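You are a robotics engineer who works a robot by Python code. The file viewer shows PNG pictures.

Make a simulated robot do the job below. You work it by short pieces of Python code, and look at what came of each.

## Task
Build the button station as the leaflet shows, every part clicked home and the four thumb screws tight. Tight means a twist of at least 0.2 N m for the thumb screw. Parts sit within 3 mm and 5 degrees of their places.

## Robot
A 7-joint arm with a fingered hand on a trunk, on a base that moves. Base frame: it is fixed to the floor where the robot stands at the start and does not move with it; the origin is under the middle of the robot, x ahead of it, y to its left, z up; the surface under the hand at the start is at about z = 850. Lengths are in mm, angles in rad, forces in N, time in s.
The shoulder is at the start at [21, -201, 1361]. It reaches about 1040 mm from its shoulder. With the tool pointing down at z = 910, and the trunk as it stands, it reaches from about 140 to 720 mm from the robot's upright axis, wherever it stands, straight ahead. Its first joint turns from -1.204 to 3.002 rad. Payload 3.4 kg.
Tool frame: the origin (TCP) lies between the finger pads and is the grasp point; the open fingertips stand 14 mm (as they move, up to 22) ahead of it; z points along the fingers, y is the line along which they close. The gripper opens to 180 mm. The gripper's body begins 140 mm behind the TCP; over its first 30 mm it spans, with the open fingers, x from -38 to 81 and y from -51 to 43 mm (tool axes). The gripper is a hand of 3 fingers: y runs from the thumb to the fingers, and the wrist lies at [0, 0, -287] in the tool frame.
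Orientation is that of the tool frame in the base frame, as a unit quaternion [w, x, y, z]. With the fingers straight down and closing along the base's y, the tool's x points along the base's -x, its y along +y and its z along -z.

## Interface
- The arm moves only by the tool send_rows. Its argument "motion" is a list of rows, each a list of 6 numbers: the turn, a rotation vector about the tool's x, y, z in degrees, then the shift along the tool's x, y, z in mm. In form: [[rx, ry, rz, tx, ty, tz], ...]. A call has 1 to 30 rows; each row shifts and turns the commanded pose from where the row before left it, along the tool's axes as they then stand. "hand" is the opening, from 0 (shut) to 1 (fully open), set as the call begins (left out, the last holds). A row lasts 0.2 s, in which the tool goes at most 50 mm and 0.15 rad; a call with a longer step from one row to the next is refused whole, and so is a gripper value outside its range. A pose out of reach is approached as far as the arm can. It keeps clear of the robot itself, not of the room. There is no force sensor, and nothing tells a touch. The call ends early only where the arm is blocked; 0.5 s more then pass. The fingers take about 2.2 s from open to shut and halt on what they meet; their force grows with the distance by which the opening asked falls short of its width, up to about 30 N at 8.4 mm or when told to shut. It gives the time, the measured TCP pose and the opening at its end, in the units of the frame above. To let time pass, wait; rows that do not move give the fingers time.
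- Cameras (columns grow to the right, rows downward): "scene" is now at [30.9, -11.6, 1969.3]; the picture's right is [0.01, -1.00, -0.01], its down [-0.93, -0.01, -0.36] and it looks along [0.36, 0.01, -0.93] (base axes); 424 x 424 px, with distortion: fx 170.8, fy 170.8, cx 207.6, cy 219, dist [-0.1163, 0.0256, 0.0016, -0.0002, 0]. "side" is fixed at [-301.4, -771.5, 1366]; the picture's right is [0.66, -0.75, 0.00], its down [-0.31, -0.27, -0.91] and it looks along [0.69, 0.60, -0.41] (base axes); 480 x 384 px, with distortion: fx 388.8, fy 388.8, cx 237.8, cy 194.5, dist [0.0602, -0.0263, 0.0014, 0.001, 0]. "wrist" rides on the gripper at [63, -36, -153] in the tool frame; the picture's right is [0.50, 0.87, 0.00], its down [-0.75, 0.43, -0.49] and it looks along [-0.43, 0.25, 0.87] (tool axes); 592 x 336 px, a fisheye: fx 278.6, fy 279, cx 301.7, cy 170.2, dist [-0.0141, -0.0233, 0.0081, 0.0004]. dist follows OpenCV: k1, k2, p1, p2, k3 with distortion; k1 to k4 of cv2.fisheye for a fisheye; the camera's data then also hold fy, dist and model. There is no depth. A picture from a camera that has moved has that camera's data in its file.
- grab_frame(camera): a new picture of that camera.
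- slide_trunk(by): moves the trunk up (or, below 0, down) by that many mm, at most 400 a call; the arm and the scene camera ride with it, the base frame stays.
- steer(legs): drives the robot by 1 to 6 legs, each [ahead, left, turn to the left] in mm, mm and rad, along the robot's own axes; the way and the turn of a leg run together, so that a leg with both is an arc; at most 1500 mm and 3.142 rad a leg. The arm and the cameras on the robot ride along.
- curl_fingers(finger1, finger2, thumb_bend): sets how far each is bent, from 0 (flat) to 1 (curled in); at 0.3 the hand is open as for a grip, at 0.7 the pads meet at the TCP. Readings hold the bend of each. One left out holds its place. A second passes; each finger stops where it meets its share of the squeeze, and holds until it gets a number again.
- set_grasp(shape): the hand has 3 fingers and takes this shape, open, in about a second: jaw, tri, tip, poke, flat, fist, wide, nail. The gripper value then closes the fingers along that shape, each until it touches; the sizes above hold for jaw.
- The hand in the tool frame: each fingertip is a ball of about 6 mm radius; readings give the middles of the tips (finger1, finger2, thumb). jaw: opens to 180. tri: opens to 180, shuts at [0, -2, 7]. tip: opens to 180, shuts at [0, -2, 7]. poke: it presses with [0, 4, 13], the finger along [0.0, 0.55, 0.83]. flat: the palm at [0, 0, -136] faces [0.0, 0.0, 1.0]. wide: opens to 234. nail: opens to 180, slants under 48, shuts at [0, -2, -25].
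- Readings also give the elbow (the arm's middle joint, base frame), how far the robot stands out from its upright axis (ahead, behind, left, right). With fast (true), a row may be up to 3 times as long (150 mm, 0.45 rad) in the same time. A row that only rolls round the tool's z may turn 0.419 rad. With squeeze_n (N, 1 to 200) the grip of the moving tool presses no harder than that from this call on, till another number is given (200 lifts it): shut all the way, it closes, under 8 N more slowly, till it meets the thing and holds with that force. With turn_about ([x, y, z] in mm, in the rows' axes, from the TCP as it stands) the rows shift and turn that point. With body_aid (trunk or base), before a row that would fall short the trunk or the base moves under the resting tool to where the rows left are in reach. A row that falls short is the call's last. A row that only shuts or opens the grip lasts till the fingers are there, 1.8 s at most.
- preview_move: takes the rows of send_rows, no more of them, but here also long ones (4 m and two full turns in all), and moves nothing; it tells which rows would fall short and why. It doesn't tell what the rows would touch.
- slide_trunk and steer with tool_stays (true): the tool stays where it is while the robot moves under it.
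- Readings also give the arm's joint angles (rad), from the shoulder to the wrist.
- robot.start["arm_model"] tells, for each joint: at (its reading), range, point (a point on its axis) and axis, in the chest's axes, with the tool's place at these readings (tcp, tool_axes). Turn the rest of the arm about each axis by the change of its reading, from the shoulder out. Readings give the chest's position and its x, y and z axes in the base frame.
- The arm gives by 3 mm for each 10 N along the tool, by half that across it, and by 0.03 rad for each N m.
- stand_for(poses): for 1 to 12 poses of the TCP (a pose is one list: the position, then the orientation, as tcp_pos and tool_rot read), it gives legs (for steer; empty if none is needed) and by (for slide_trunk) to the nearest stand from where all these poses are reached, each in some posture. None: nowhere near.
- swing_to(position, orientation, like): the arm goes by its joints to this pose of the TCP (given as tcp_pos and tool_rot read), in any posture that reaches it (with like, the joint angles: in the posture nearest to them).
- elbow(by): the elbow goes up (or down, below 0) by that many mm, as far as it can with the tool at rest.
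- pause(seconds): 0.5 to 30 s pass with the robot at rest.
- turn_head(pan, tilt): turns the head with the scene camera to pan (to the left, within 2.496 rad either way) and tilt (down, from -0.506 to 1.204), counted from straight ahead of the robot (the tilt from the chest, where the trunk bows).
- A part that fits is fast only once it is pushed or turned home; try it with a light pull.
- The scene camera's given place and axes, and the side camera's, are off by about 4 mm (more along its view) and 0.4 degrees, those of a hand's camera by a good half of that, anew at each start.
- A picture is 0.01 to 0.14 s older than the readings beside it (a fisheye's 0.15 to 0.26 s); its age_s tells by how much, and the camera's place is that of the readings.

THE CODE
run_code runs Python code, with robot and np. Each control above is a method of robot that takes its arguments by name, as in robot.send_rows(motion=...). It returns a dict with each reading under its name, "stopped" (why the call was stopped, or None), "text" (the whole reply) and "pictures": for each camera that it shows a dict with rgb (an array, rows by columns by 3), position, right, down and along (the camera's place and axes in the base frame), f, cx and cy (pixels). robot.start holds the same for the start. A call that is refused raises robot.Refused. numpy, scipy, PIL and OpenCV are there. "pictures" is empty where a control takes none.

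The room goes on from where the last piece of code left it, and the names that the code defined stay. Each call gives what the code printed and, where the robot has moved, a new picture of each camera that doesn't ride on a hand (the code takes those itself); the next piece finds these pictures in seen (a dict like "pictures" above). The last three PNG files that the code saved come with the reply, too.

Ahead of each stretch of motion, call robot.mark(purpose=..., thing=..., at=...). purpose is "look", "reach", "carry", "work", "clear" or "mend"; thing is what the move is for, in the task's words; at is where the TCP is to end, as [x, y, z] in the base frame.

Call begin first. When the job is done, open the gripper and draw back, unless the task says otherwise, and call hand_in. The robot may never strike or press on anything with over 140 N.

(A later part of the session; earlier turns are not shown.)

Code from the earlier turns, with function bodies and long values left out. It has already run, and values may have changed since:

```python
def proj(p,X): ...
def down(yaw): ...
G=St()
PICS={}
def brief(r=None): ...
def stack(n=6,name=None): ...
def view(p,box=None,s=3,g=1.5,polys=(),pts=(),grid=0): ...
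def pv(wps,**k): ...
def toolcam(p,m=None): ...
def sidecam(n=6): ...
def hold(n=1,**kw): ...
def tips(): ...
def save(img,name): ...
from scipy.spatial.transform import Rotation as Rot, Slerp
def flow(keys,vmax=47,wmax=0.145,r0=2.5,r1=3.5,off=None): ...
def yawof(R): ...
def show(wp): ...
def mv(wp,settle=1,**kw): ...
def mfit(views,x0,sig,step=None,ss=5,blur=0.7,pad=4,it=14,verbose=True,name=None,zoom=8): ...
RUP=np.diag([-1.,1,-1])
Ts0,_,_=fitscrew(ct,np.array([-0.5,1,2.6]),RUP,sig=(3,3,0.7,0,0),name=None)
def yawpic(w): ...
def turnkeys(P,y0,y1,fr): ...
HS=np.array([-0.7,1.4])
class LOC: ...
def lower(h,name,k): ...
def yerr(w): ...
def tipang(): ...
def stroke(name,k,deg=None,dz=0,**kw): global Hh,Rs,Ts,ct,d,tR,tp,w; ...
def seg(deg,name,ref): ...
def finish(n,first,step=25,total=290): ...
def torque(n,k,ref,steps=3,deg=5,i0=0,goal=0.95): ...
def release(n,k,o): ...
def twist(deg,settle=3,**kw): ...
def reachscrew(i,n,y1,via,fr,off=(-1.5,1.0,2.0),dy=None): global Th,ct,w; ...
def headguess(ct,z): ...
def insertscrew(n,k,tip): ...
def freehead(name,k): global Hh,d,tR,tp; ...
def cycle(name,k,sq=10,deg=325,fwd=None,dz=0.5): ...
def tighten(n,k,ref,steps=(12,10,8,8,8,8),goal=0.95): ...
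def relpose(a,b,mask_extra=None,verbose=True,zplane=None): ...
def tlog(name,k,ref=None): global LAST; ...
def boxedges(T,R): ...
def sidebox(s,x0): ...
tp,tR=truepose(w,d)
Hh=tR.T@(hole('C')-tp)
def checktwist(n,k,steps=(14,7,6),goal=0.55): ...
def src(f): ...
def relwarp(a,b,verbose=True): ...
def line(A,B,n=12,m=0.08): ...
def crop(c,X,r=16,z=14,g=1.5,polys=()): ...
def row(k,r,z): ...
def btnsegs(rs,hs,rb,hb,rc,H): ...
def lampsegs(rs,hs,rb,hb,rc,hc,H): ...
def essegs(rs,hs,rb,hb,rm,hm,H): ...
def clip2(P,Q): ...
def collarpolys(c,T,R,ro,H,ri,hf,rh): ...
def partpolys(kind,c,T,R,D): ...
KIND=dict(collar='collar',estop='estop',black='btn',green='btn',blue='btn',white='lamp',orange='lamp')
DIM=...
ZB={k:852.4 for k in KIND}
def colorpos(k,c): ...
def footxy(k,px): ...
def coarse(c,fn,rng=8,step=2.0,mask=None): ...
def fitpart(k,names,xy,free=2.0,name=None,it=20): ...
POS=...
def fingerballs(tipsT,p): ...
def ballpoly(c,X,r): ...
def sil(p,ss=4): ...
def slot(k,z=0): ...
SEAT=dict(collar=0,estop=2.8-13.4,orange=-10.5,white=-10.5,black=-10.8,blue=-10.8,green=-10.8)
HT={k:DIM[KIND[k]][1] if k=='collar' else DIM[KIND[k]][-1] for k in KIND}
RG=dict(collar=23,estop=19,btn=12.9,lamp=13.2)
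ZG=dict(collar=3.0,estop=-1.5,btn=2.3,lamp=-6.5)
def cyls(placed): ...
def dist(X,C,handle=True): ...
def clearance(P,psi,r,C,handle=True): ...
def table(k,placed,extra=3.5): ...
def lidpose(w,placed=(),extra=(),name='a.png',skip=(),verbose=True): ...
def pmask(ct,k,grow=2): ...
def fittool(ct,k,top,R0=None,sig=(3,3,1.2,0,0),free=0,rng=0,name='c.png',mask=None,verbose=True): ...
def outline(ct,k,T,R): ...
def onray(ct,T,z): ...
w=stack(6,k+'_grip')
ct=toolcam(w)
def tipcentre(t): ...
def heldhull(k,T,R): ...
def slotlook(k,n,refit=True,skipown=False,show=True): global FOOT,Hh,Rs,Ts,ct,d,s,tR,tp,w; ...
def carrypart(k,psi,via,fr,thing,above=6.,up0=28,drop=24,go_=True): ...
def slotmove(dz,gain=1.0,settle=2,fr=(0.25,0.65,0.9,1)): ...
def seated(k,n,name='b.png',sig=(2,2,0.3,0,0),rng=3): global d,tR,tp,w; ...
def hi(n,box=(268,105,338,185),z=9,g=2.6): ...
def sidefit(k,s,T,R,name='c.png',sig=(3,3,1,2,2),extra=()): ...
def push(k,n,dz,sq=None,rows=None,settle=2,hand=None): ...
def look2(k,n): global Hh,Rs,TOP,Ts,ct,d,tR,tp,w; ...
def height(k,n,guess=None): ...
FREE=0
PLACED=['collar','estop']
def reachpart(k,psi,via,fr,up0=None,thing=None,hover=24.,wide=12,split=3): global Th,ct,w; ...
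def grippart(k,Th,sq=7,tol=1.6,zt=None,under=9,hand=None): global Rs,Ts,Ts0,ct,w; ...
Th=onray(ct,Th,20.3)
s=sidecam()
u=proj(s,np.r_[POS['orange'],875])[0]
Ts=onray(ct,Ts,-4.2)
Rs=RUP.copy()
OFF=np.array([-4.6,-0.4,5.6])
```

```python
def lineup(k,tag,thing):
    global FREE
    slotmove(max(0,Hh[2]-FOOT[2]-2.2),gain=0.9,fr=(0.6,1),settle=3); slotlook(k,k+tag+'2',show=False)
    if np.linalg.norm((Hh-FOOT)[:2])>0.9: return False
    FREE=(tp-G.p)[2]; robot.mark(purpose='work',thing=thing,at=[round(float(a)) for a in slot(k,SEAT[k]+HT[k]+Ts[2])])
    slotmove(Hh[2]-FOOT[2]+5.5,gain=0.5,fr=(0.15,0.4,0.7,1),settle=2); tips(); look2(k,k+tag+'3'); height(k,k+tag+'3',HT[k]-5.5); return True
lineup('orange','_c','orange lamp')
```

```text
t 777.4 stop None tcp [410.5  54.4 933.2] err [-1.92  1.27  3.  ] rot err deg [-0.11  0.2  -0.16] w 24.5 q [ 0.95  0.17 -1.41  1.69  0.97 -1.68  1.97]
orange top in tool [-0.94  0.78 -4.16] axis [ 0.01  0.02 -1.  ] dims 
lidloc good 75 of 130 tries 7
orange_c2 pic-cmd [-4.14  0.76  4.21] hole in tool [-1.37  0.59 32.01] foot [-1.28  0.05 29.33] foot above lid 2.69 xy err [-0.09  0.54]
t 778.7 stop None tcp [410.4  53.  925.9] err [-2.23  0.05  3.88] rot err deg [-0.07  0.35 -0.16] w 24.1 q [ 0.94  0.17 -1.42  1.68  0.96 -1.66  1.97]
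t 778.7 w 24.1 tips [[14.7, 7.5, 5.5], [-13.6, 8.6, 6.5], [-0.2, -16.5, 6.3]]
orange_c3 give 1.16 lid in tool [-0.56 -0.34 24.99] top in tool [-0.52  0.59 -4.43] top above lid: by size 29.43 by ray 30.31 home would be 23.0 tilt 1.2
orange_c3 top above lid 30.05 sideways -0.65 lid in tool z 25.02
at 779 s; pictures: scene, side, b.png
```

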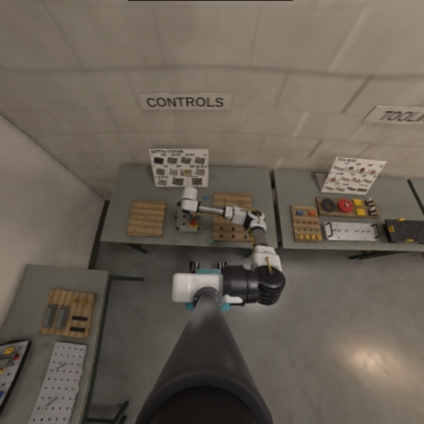

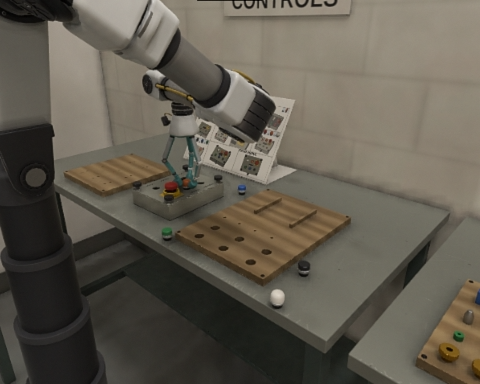

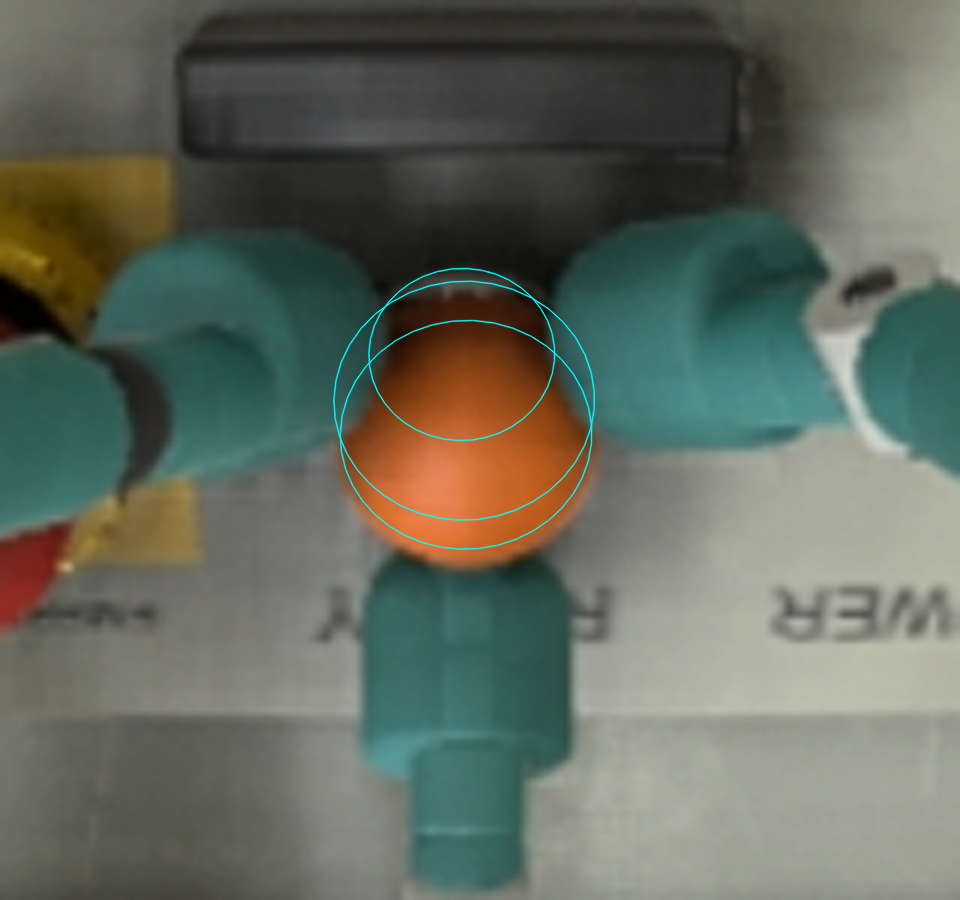

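```python
def push(k,n,dz,sq=None,rows=None,settle=2,hand=None,side=0.0):
    rows=rows or max(2,int(np.ceil(abs(dz)/2.4))); kw={}
    if sq: kw['squeeze_n']=sq
    if hand: kw['hand']=hand/180
    p0=G.p+G.R@np.r_[(Hh-Ts)[:2]*side,0]; mv([(p0-[0,0,dz*(i+1)/rows],G.R.copy()) for i in range(rows)],settle=settle,**kw); tips(); look2(k,n)
    return height(k,n,SEAT[k]+HT[k]+0.5)
FREE=5.0; Rs=RUP.copy(); push('orange','orange_c4',13.0,sq=14,side=0.6)
s=sidecam(12); u=proj(s,slot('orange',15))[0]; save(view(s,(u[0]-30,u[1]-22,u[0]+30,u[1]+18),s=16,g=1.8),'c.png')
```

```text
t 780.4 stop None tcp [409.8  54.9 918.3] err [-2.34  1.69  9.28] rot err deg [0.1  0.06 0.  ] w 24.6 q [ 0.93  0.16 -1.43  1.66  0.94 -1.65  1.96]
t 780.4 w 24.6 tips [[12.4, 7.9, 5.9], [-13.2, 7.0, 6.3], [-0.3, -15.0, 6.0]]
orange_c4 give 4.87 lid in tool [-0.9   0.49 16.48] top in tool [-1.03  0.55 -5.82] top above lid: by size 22.3 by ray 22.59 home would be 23.0 tilt 0.0
orange_c4 top above lid 22.91 sideways 0.01 lid in tool z 16.56
at 780 s; pictures: scene, side, b.png, c.png
```

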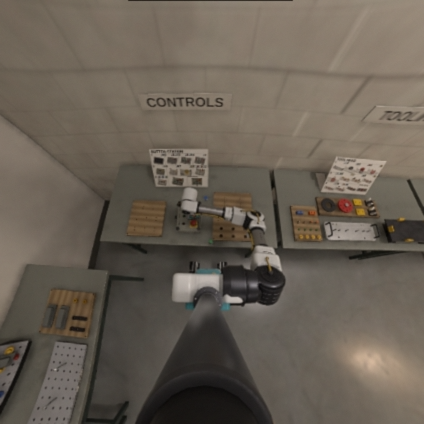

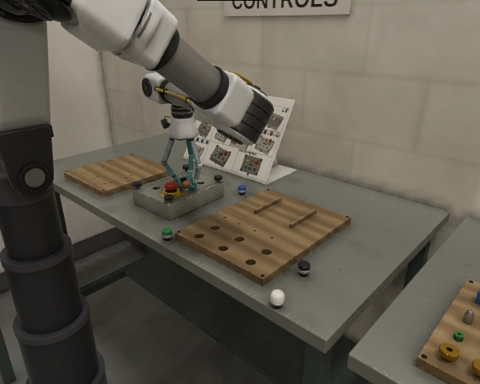

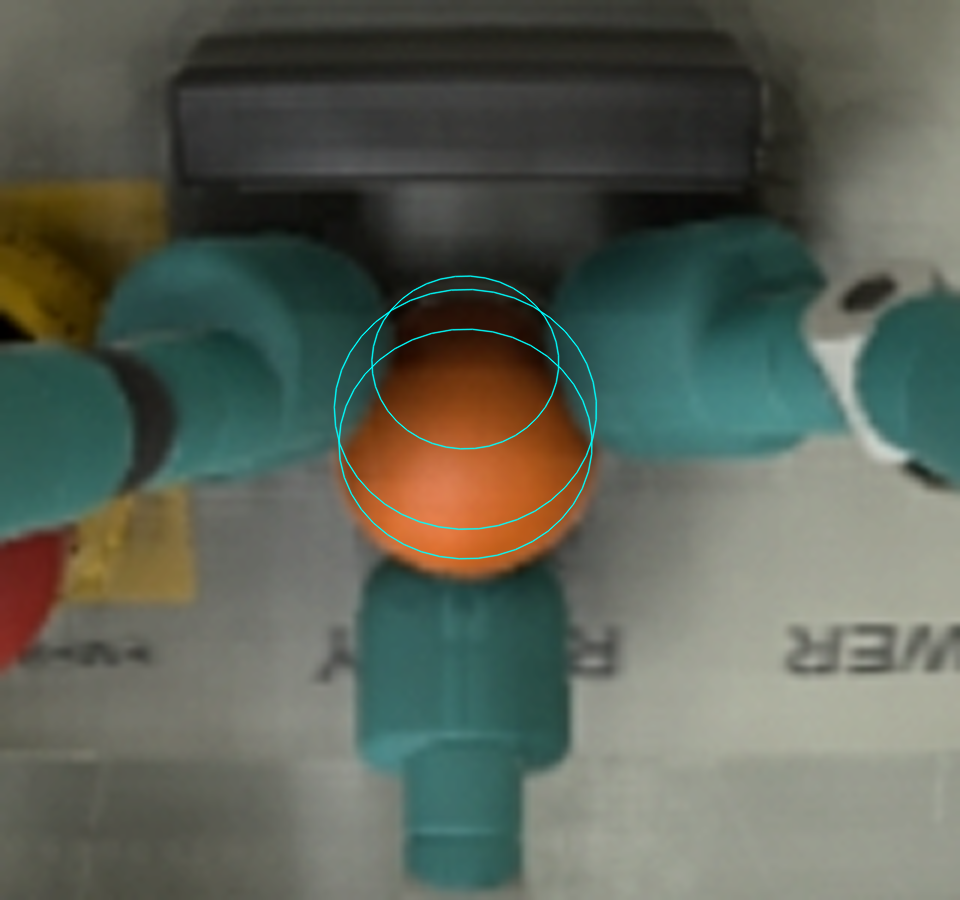

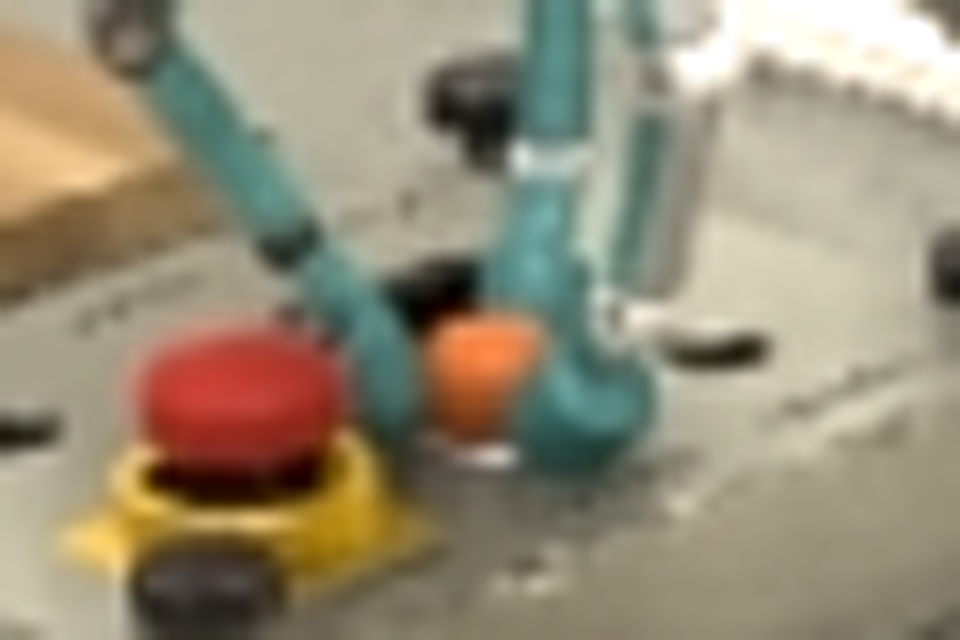

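```python
def pullcheck(k,n,freexy,target=2.9,opening=None,thing=None):
    off=tp-G.p; lat=np.r_[(off[:2]-freexy)*0.7,0]; print('offset now',off.round(2),'side shift',lat.round(2))
    G_=G.p+lat; dz=off[2]-target+0.8
    mv([(G_+[0,0,dz*f],G.R.copy()) for f in (0.4,0.75,1)],settle=3); tips(); look2(k,n+'_pull'); h=height(k,n+'_pull',SEAT[k]+HT[k]+0.5); print('offset',(tp-G.p).round(2))
    if h>SEAT[k]+HT[k]+1.2: print('IT ROSE'); return False
    robot.mark(purpose='clear',thing=thing,at=[round(float(a)) for a in slot(k,55)])
    hold(2,hand=opening/180); brief(); look2(k,n+'_rel'); height(k,n+'_rel',SEAT[k]+HT[k]); relpose(n+'_pull',n+'_rel'); print('offset',(tp-G.p).round(2)); return True
pullcheck('orange','orange',np.array([-4.2,0.6]),opening=32,thing='orange lamp')
```

```text
offset now [-4.13  0.06  9.87] side shift [ 0.05 -0.38  0.  ]
t 781.7 stop None tcp [409.5  53.5 918.7] err [-2.68  0.67  1.91] rot err deg [-0.11  0.2  -0.16] w 24.3 q [ 0.93  0.17 -1.42  1.67  0.95 -1.65  1.96]
t 781.7 w 24.3 tips [[12.4, 7.9, 5.9], [-13.2, 7.0, 6.3], [-0.2, -15.9, 5.8]]
orange_pull give -1.47 lid in tool [-0.34  0.58 17.92] top in tool [-0.8   0.54 -4.36] top above lid: by size 22.28 by ray 23.06 home would be 23.0 tilt 0.2
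orange_pull top above lid 23.13 sideways 0.24 lid in tool z 17.99
offset [-4.5   0.15  3.53]
t 783.2 stop None tcp [411.4  52.6 918.8] err [-0.78 -0.23  2.01] rot err deg [-0.11  0.2  -0.16] w 31.5 q [ 0.94  0.17 -1.42  1.67  0.95 -1.66  1.96]
orange_rel give -0.65 lid in tool [ 0.18 -0.24 18.74] top in tool [ 0.14 -0.29 -4.63] top above lid: by size 23.37 by ray 23.39 home would be 23.0 tilt 0.5
orange_rel top above lid 23.45 sideways -0.09 lid in tool z 18.75
orange_pull -> orange_rel lid 67 [ 0.33 -0.85  0.63 -0.15  0.14  0.01] sd yaw 0.015
orange_pull -> orange_rel fixed 54 [ 0.42 -0.71  0.62 -0.01  0.03 -0.06] sd yaw 0.016
offset [-4.03 -0.61  4.35]
at 783 s; pictures: scene, side, b.png
```

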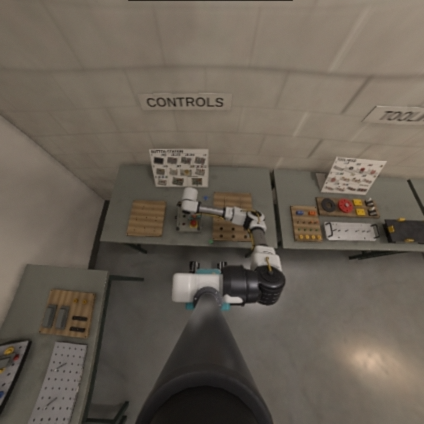

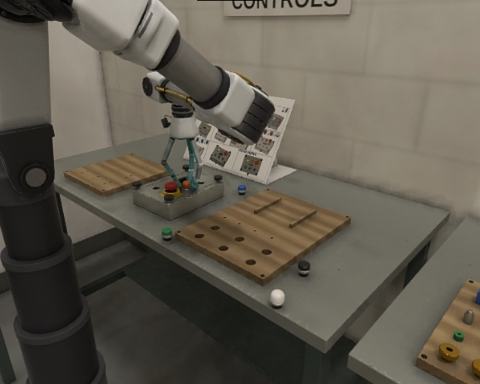

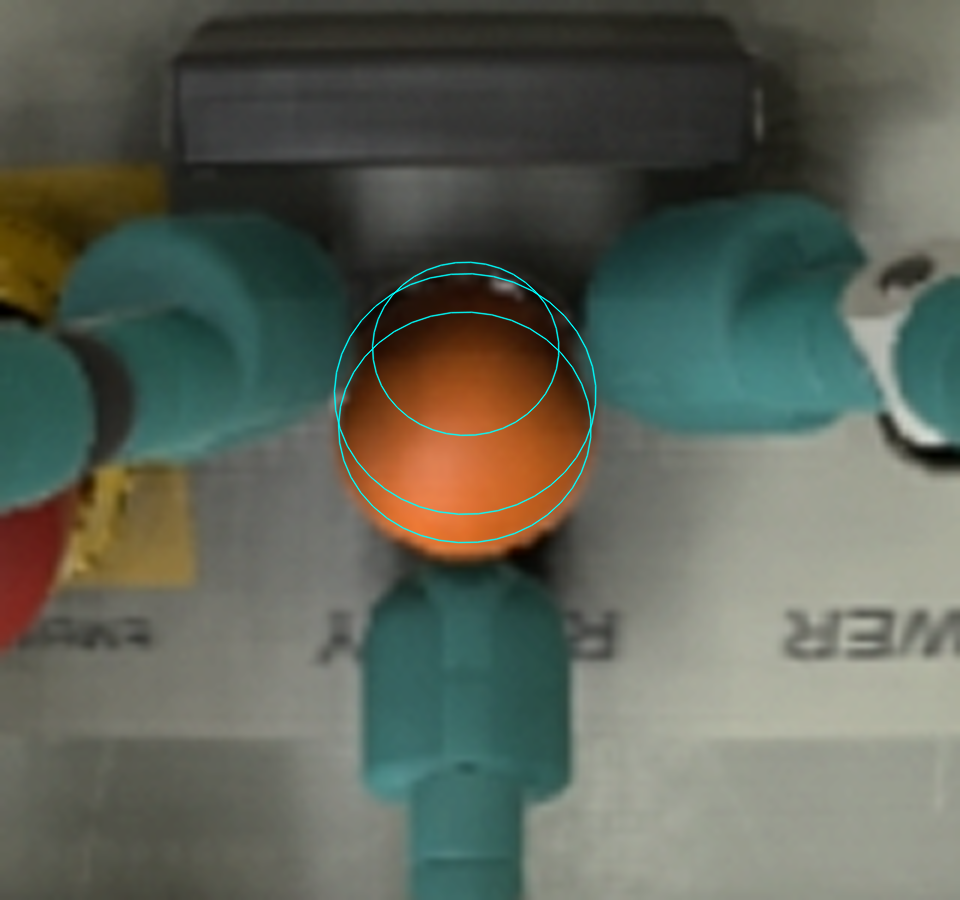

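```python
robot.mark(purpose='work',thing='orange lamp',at=[round(float(a)) for a in slot('orange',19)])
hold(1,hand=17/180,squeeze_n=10); tips()
mv([(G.p+[0,0,1.3],G.R.copy()),(G.p+[0,0,2.6],G.R.copy())],settle=3)
Rs=RUP.copy(); look2('orange','orange_pull2'); h=height('orange','orange_pull2',23.5); relpose('orange_rel','orange_pull2'); print((tp-G.p).round(2))
```

```text
t 784.2 w 24.1 tips [[16.1, 9.0, 6.9], [-13.6, 7.2, 6.8], [0.4, -18.5, 6.1]]
t 785.5 stop None tcp [409.6  52.7 919.3] err [-2.58 -0.13 -0.09] rot err deg [-0.11  0.2  -0.16] w 25.2 q [ 0.94  0.17 -1.42  1.67  0.95 -1.66  1.96]
orange_pull2 give -3.13 lid in tool [-0.52  0.29 18.86] top in tool [-0.83  0.39 -3.55] top above lid: by size 22.41 by ray 23.05 home would be 23.0 tilt 0.3
orange_pull2 top above lid 23.02 sideways -0.0 lid in tool z 18.84
orange_rel -> orange_pull2 lid 62 [-0.07  0.66  0.18  0.03  0.03  0.03] sd yaw 0.018
orange_rel -> orange_pull2 fixed 49 [-0.31  0.46  0.37 -0.03  0.03  0.04] sd yaw 0.013
[-4.13  0.19  1.87]
at 786 s; pictures: scene, side, b.png
```

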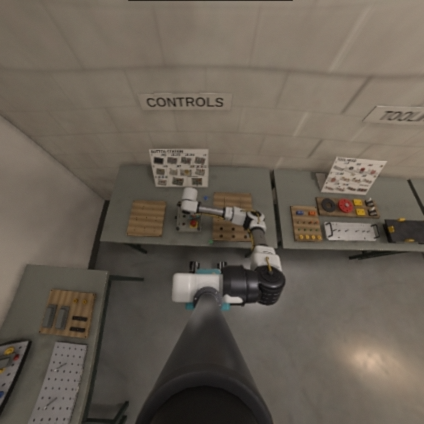

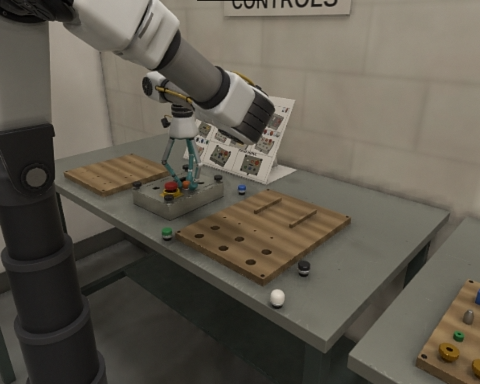

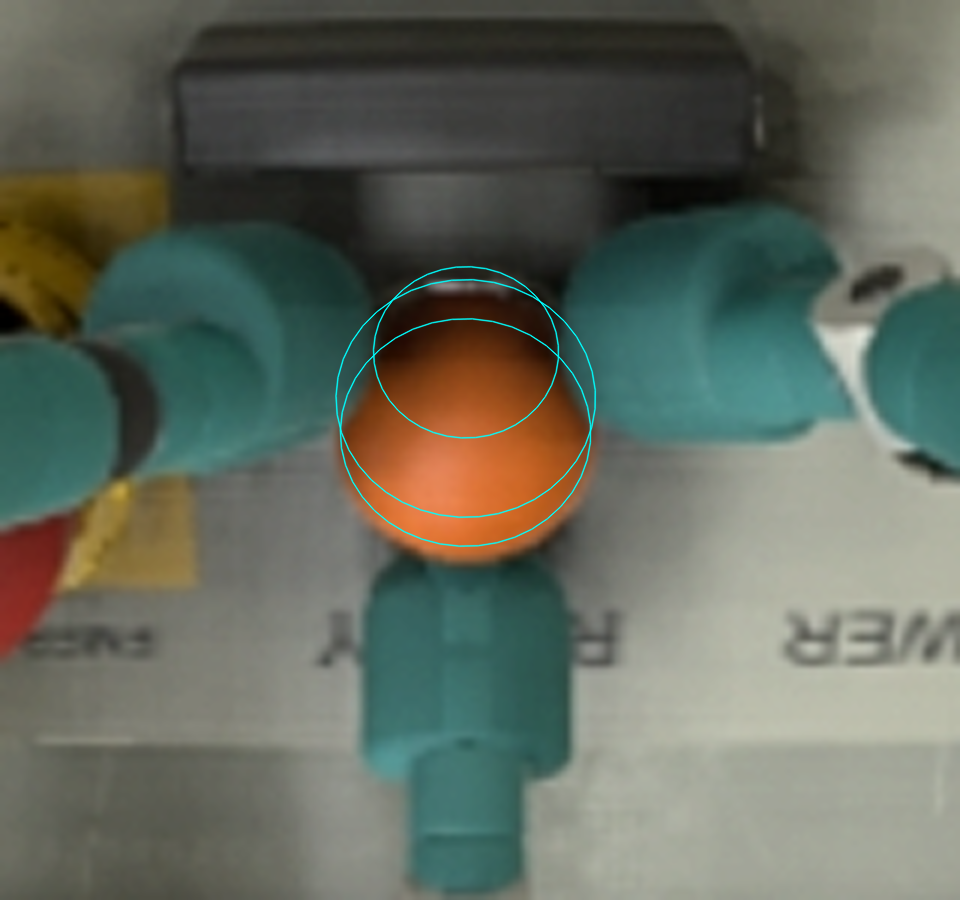

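```python
robot.mark(purpose='clear',thing='orange lamp',at=[round(float(a)) for a in slot('orange',55)])
hold(1,hand=32/180); tips(); w=stack(4,'orange_rel2'); height('orange','orange_rel2',23); PLACED=['collar','estop','orange']
OFF=np.array([-4.0,0.6,5.0])
def reachpart(k,psi,via,fr,up0=None,thing=None,hover=24.,wide=12,split=3):
    """the first rows (straight up) keep the opening; the hand takes its new opening on the way"""
    global w,ct,Th
    R1=down(psi); zt=ZG[KIND[k]]+hover; p1=np.r_[POS[k],ZB[k]+HT[k]]-R1@np.r_[HS,zt]-OFF
    y0=yawof(G.R); y0=psi+((y0-psi+180)%360-180)
    P=[G.p]+([G.p+[0,0,up0]] if up0 else [])+via+[p1+[0,0,10],p1]
    wp=flow(turnkeys(P,y0,psi,fr),vmax=46,wmax=0.147,r0=3,r1=4); t=pv(wp,v=50,w=0.15)
    C=cyls(PLACED); cl=[round(float(clearance(p+OFF,yawof(R),G.r['gripper_width']/2,C))) for p,R in wp[:9]]; print('clearance',cl)
    if 'every row' not in t or min(cl[1:])<3: show(wp); return
    robot.mark(purpose='reach',thing=thing,at=[round(float(a)) for a in p1-[0,0,hover]])
    kw={} if wide is None else dict(hand=(2*RG[KIND[k]]+wide)/180)
    mv(wp,settle=3,**kw); tips()
    w=stack(6,k+'_hover'); ct=toolcam(w); save(view(w,s=2.4),'a.png')
    Th,R=fittool(ct,k,np.r_[HS,zt],rng=8)
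    save(view(ct,(240,75,370,200),s=7,g=1.6,polys=outline(ct,k,Th,R)),'b.png')
reachpart('white',-40,[np.array([318,-190,955.])],(0,0,0.55,1,1),up0=38,thing='white lamp',wide=None)
```

```text
t 786.7 w 32.3 tips [[18.8, 11.1, 7.1], [-17.3, 11.6, 6.9], [-0.5, -21.7, 7.1]]
orange_rel2 top above lid 23.19 sideways 0.02 lid in tool z 22.09
16 every row is in reach
fingertips at the last pose, as now bent (base frame): [[205.0, -407.0, 898.0], [233.0, -431.0, 898.0], [199.0, -444.0, 898.0]]
clearance [3, 11, 11, 36, 60, 89, 118, 153, 192]
t 790.7 stop None tcp [ 212.2 -426.6  904. ] err [-2.66  1.62  2.6 ] rot err deg [0.12 0.32 0.12] w 33.1 q [ 0.71  1.53 -1.57  2.39  0.86 -1.06  0.18]
t 790.7 w 33.1 tips [[18.8, 11.1, 7.1], [-18.5, 10.9, 6.8], [0.6, -22.2, 6.4]]
white top in tool [-0.37  1.45 20.07] axis [ 0.  0. -1.] dims
at 791 s; pictures: scene, side, a.png, c.png, b.png
```

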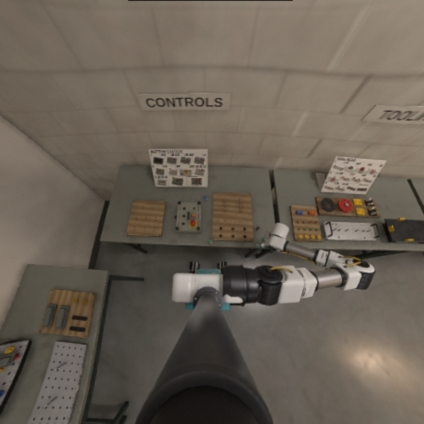

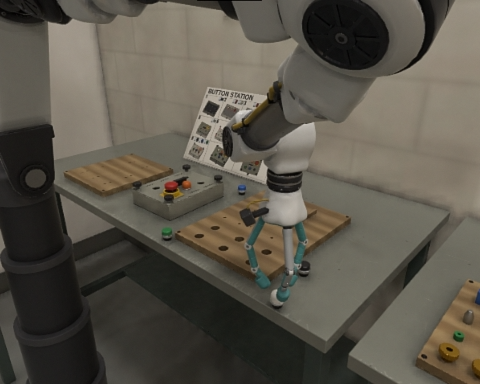

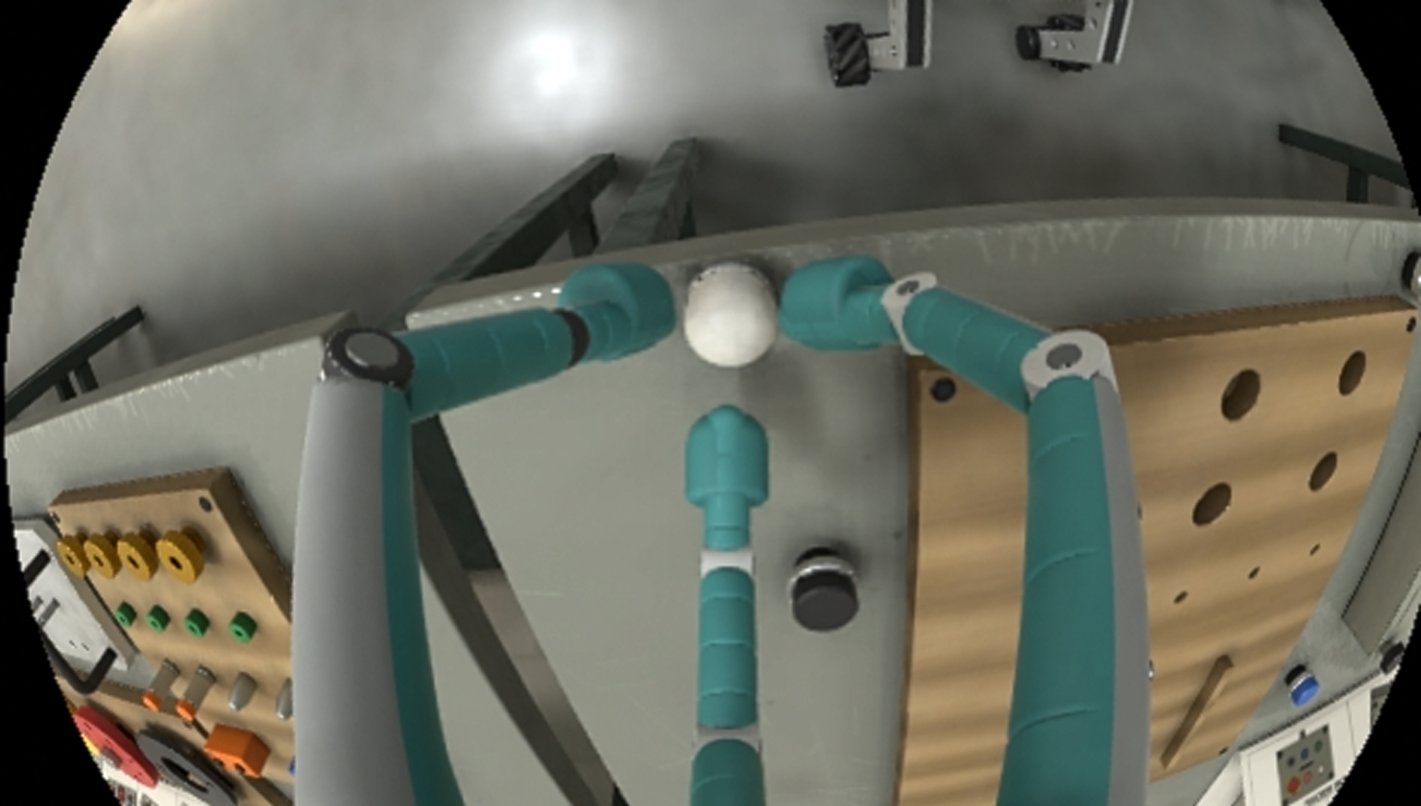

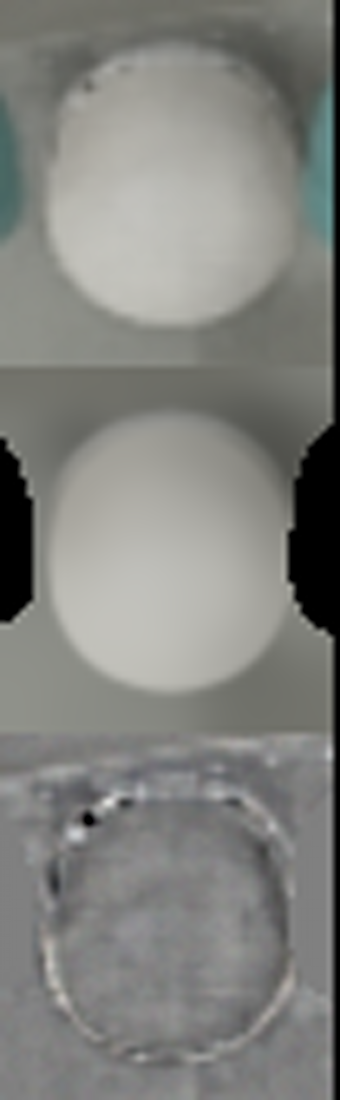

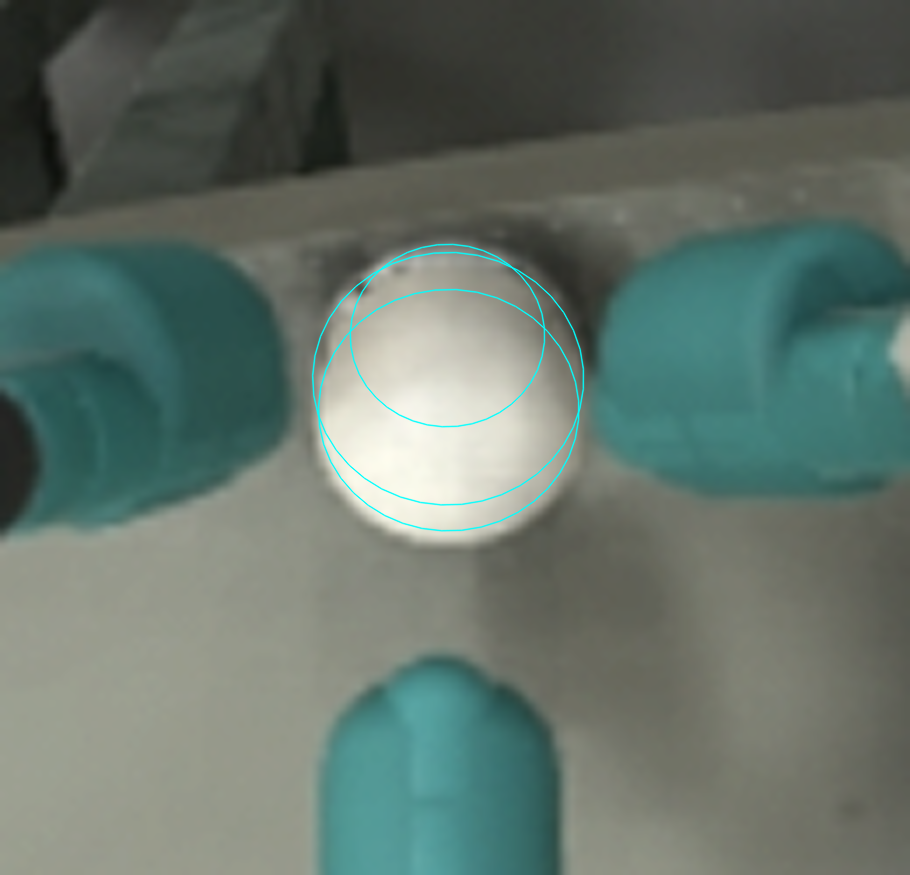

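```python
Th=onray(ct,Th,20.1)
ok=grippart('white',Th,hand=38,zt=-3.2)
s=sidecam(); u=proj(s,np.r_[POS['white'],875])[0]; save(view(s,(u[0]-30,u[1]-25,u[0]+30,u[1]+20),s=14),'b.png')
```

```text
t 792.2 stop None tcp [ 211.8 -427.6  880.7] err [-2.86  0.38  2.6 ] rot err deg [0.12 0.32 0.01] w 39.8 q [ 0.68  1.5  -1.58  2.34  0.81 -1.02  0.19]
white top in tool [-0.58  2.23 -2.42] axis [ 0.  0. -1.] dims 
t 793.4 w 27.0 tips [[14.2, 7.9, 5.8], [-14.8, 7.7, 5.8], [-0.1, -19.3, 5.3]]
white top in tool [-1.92 -0.36 -3.  ] axis [-0.03 -0.02 -1.  ] dims 
white_pre -> white_grip fixed 85 [ 0.11 -0.01 -0.51 -0.04 -0.05 -0.01] sd yaw 0.012
at 793 s; pictures: scene, side, c.png, a.png, b.png
```

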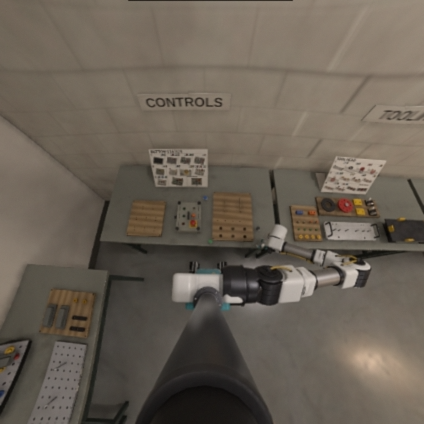

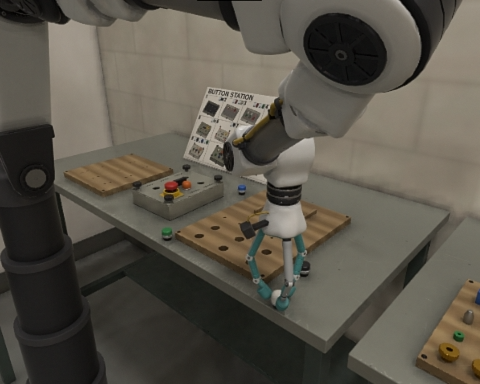

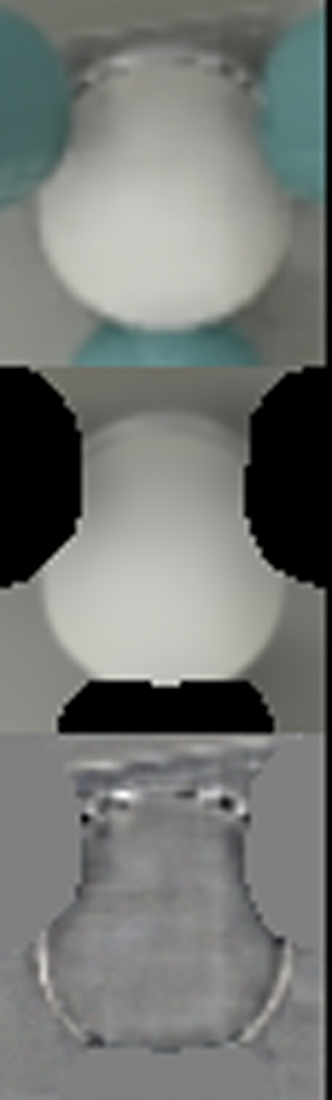

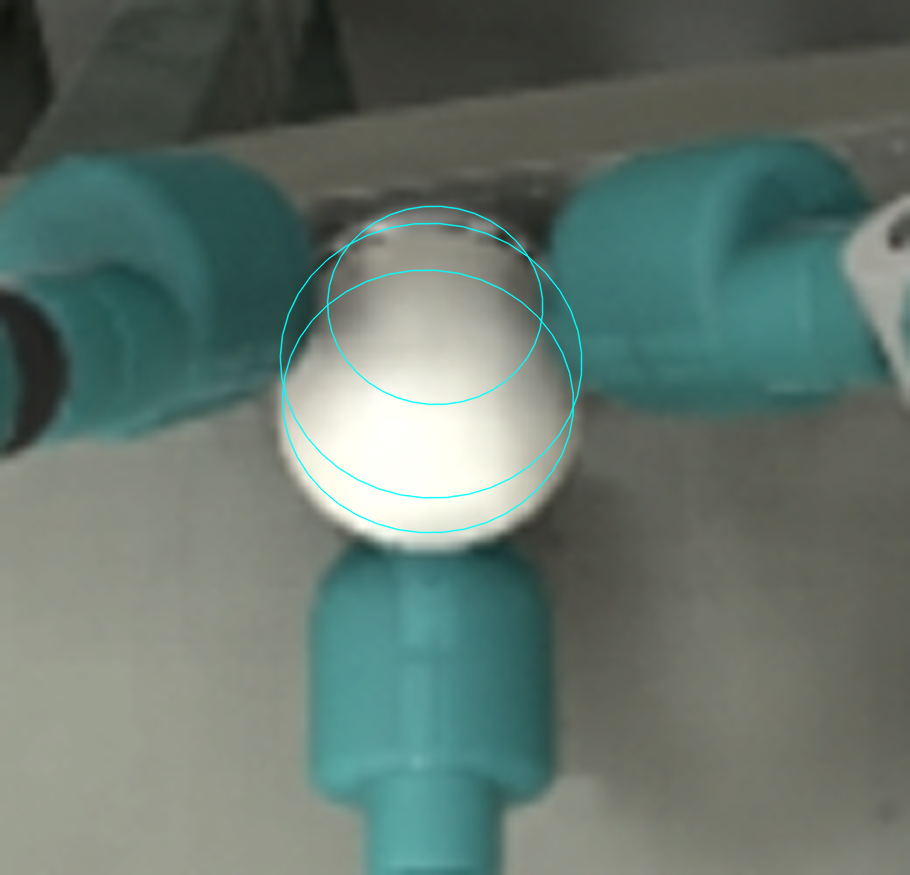

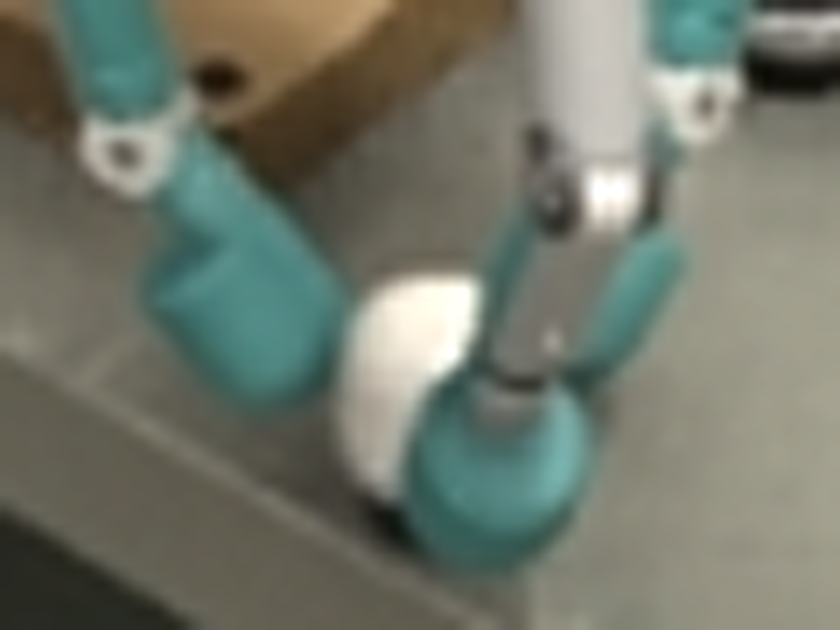

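```python
hold(1,hand=34/180); tips()
mv([(G.p+G.R@np.array([-0.4,-0.8,2.0]),G.R.copy())],settle=2)
k='white'; w=stack(6,k+'_pre2'); ct=toolcam(w); Ts0,Rs=fittool(ct,k,np.r_[HS,-4.8],rng=3,name=None)
hold(1,hand=17.4/180,squeeze_n=7); tips()
w=stack(6,k+'_grip2'); ct=toolcam(w); Ts,Rs=fittool(ct,k,Ts0,sig=(3,3,0.8,3,3)); relpose(k+'_pre2',k+'_grip2')
save(view(ct,(240,90,370,215),s=7,g=1.3,polys=outline(ct,k,Ts,Rs)),'a.png')
```

```text
t 794.9 w 34.7 tips [[19.9, 11.2, 6.7], [-19.3, 11.4, 7.9], [0.4, -24.6, 6.6]]
t 795.6 stop None tcp [ 210.9 -427.4  879.3] err [-3.55  1.45  3.2 ] rot err deg [0.12 0.32 0.01] w 34.0 q [ 0.68  1.49 -1.58  2.33  0.81 -1.02  0.19]
white top in tool [-0.95 -0.18 -4.56] axis [ 0.  0. -1.] dims 
t 796.4 w 22.6 tips [[15.4, 9.1, 8.9], [-14.0, 9.9, 6.4], [0.5, -16.7, 6.4]]
white top in tool [-1.77  1.57 -6.8 ] axis [-0.13  0.08 -0.99] dims 
white_pre2 -> white_grip2 fixed 89 [ 0.1   0.   -0.92  0.    0.01  0.02] sd yaw 0.013
at 796 s; pictures: scene, side, c.png, a.png
```

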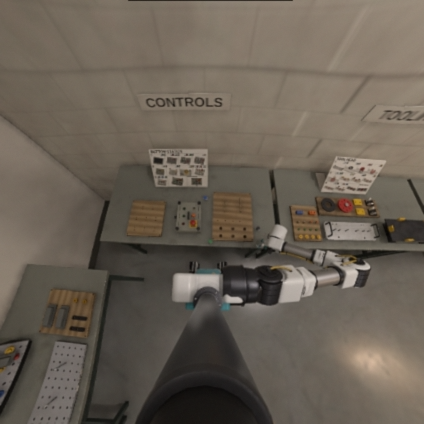

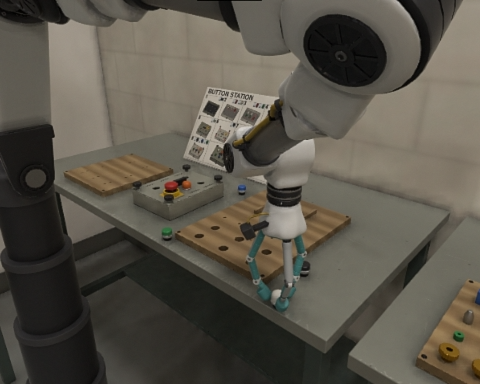

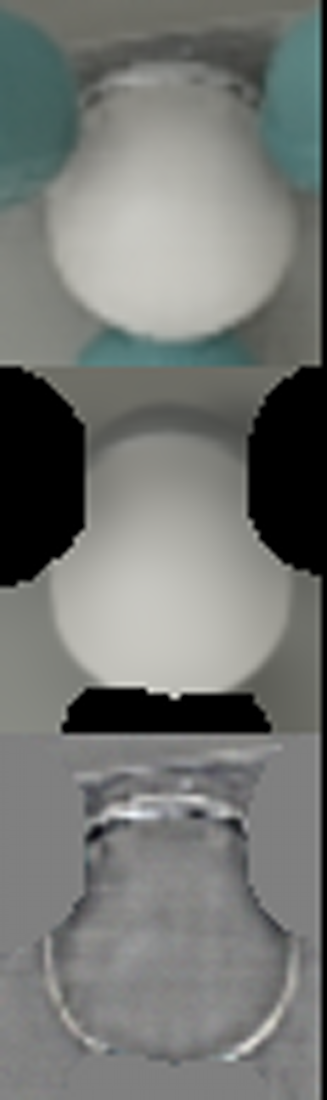

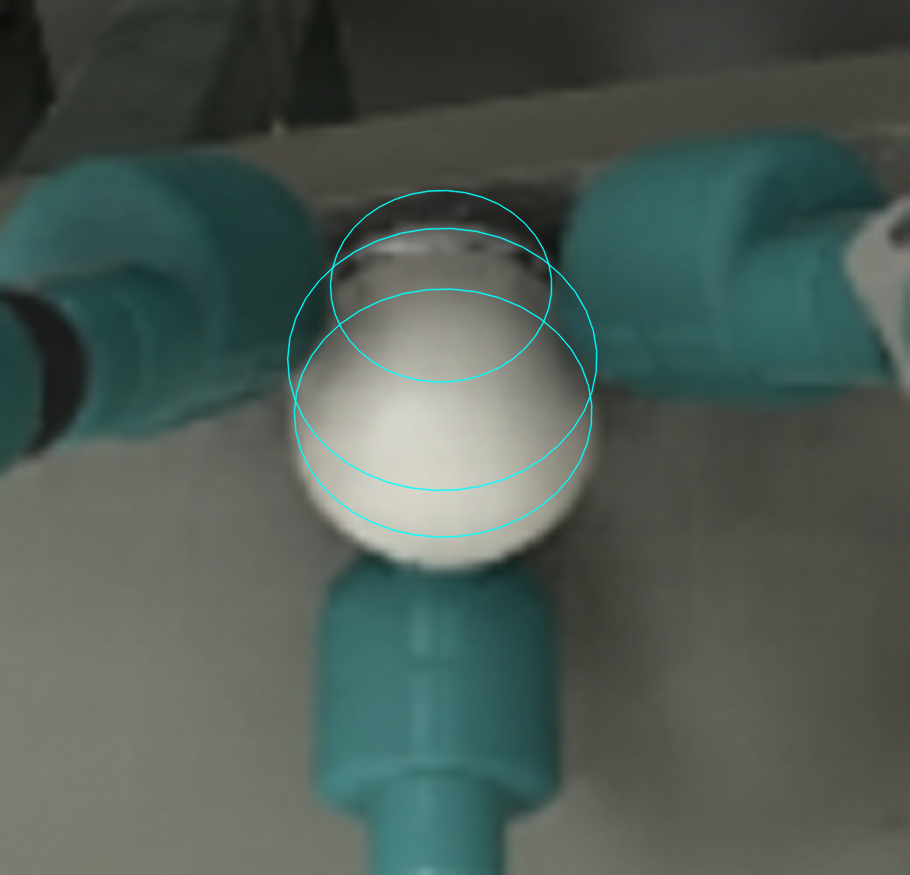

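```python
def fittool(ct,k,top,R0=None,sig=(3,3,1.2,0,0),free=0,rng=0,name='c.png',mask=None,verbose=True):
    """top: centre of the part's top in the tool frame (the hidden stem is left out)"""
    kind=KIND[k]; D0=np.array(DIM[kind],float); R0=RUP if R0 is None else R0; top=np.array(top,float); m=pmask(ct,k) if mask is None else mask
    i0=dict(collar=0,estop=2,lamp=1,btn=1)[kind]
    if rng: top=top+np.r_[coarse(ct,lambda a,b:partpolys(kind,ct,top+[a,b,0]-R0[:,2]*HT[k],R0,D0)[i0:],rng=rng,mask=m),0]
    def pose(x): return top+x[:3],R0@Rot.from_rotvec([x[3],x[4],0],degrees=True).as_matrix()
    def f(x):
        T,R=pose(x); D=D0+x[5:]; return partpolys(kind,ct,T-R[:,2]*(D[1] if kind=='collar' else D[-1]),R,D)[i0:]
    x=mfit([(ct,f,m)],np.zeros(5+len(D0)),list(sig)+list(np.ones(len(D0))*free),step=[.4,.4,.8,1.5,1.5]+[.4]*len(D0),name=name,verbose=False,blur=0.6)
    T,R=pose(x)
    if verbose: print(k,'top in tool',T.round(2),'axis',R[:,2].round(3),'dims',(D0+x[5:]).round(1) if np.any(free) else '')
    return T,R
Ts,Rs=fittool(ct,'white',[-0.9,1.2,-5.4],sig=(2,2,0.4,2,2))
T2,R2=fittool(toolcam(PICS['orange_grip']),'orange',[-0.9,1.2,-4.3],sig=(2,2,0.4,2,2),name=None)
if np.degrees(np.arccos(-Rs[2,2]))<3.5:
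    OFF=np.array([-4.2,0.3,4.5])
    carrypart('white',-40,[np.array([345,-195,958.])],(0,0,0.5,1,1),'white lamp',above=5,up0=32,drop=26)
```

```text
white top in tool [-1.14  1.2  -5.6 ] axis [-0. -0. -1.] dims 
orange top in tool [-1.55  1.1  -4.38] axis [-0.01  0.02 -1.  ] dims 
18 every row is in reach
fingertips at the last pose, as now bent (base frame): [[460.0, 70.0, 925.0], [483.0, 50.0, 926.0], [455.0, 40.0, 927.0]]
clearance [152, 120, 96, 73, 40, 27, 27, 22, 13, 11]
t 800.5 stop None tcp [466.3  52.8 933. ] err [-1.97  0.23  2.2 ] rot err deg [0.12 0.32 0.23] w 22.7 q [ 1.1   0.14 -1.51  1.51  1.11 -1.54  0.49]
t 800.5 w 22.7 tips [[15.4, 8.9, 6.8], [-15.1, 8.3, 7.5], [0.5, -16.7, 6.4]]
white top in tool [-1.19  1.28 -5.74] axis [-0.01  0.   -1.  ] dims 
lidloc good 57 of 81 tries 1
white_c1 pic-cmd [-4.07 -0.56  4.79] hole in tool [-0.71  2.04 33.17] foot [-0.91  1.15 27.76] foot above lid 5.41 xy err [0.2  0.89]
at 801 s; pictures: scene, side, c.png, a.png, b.png
```

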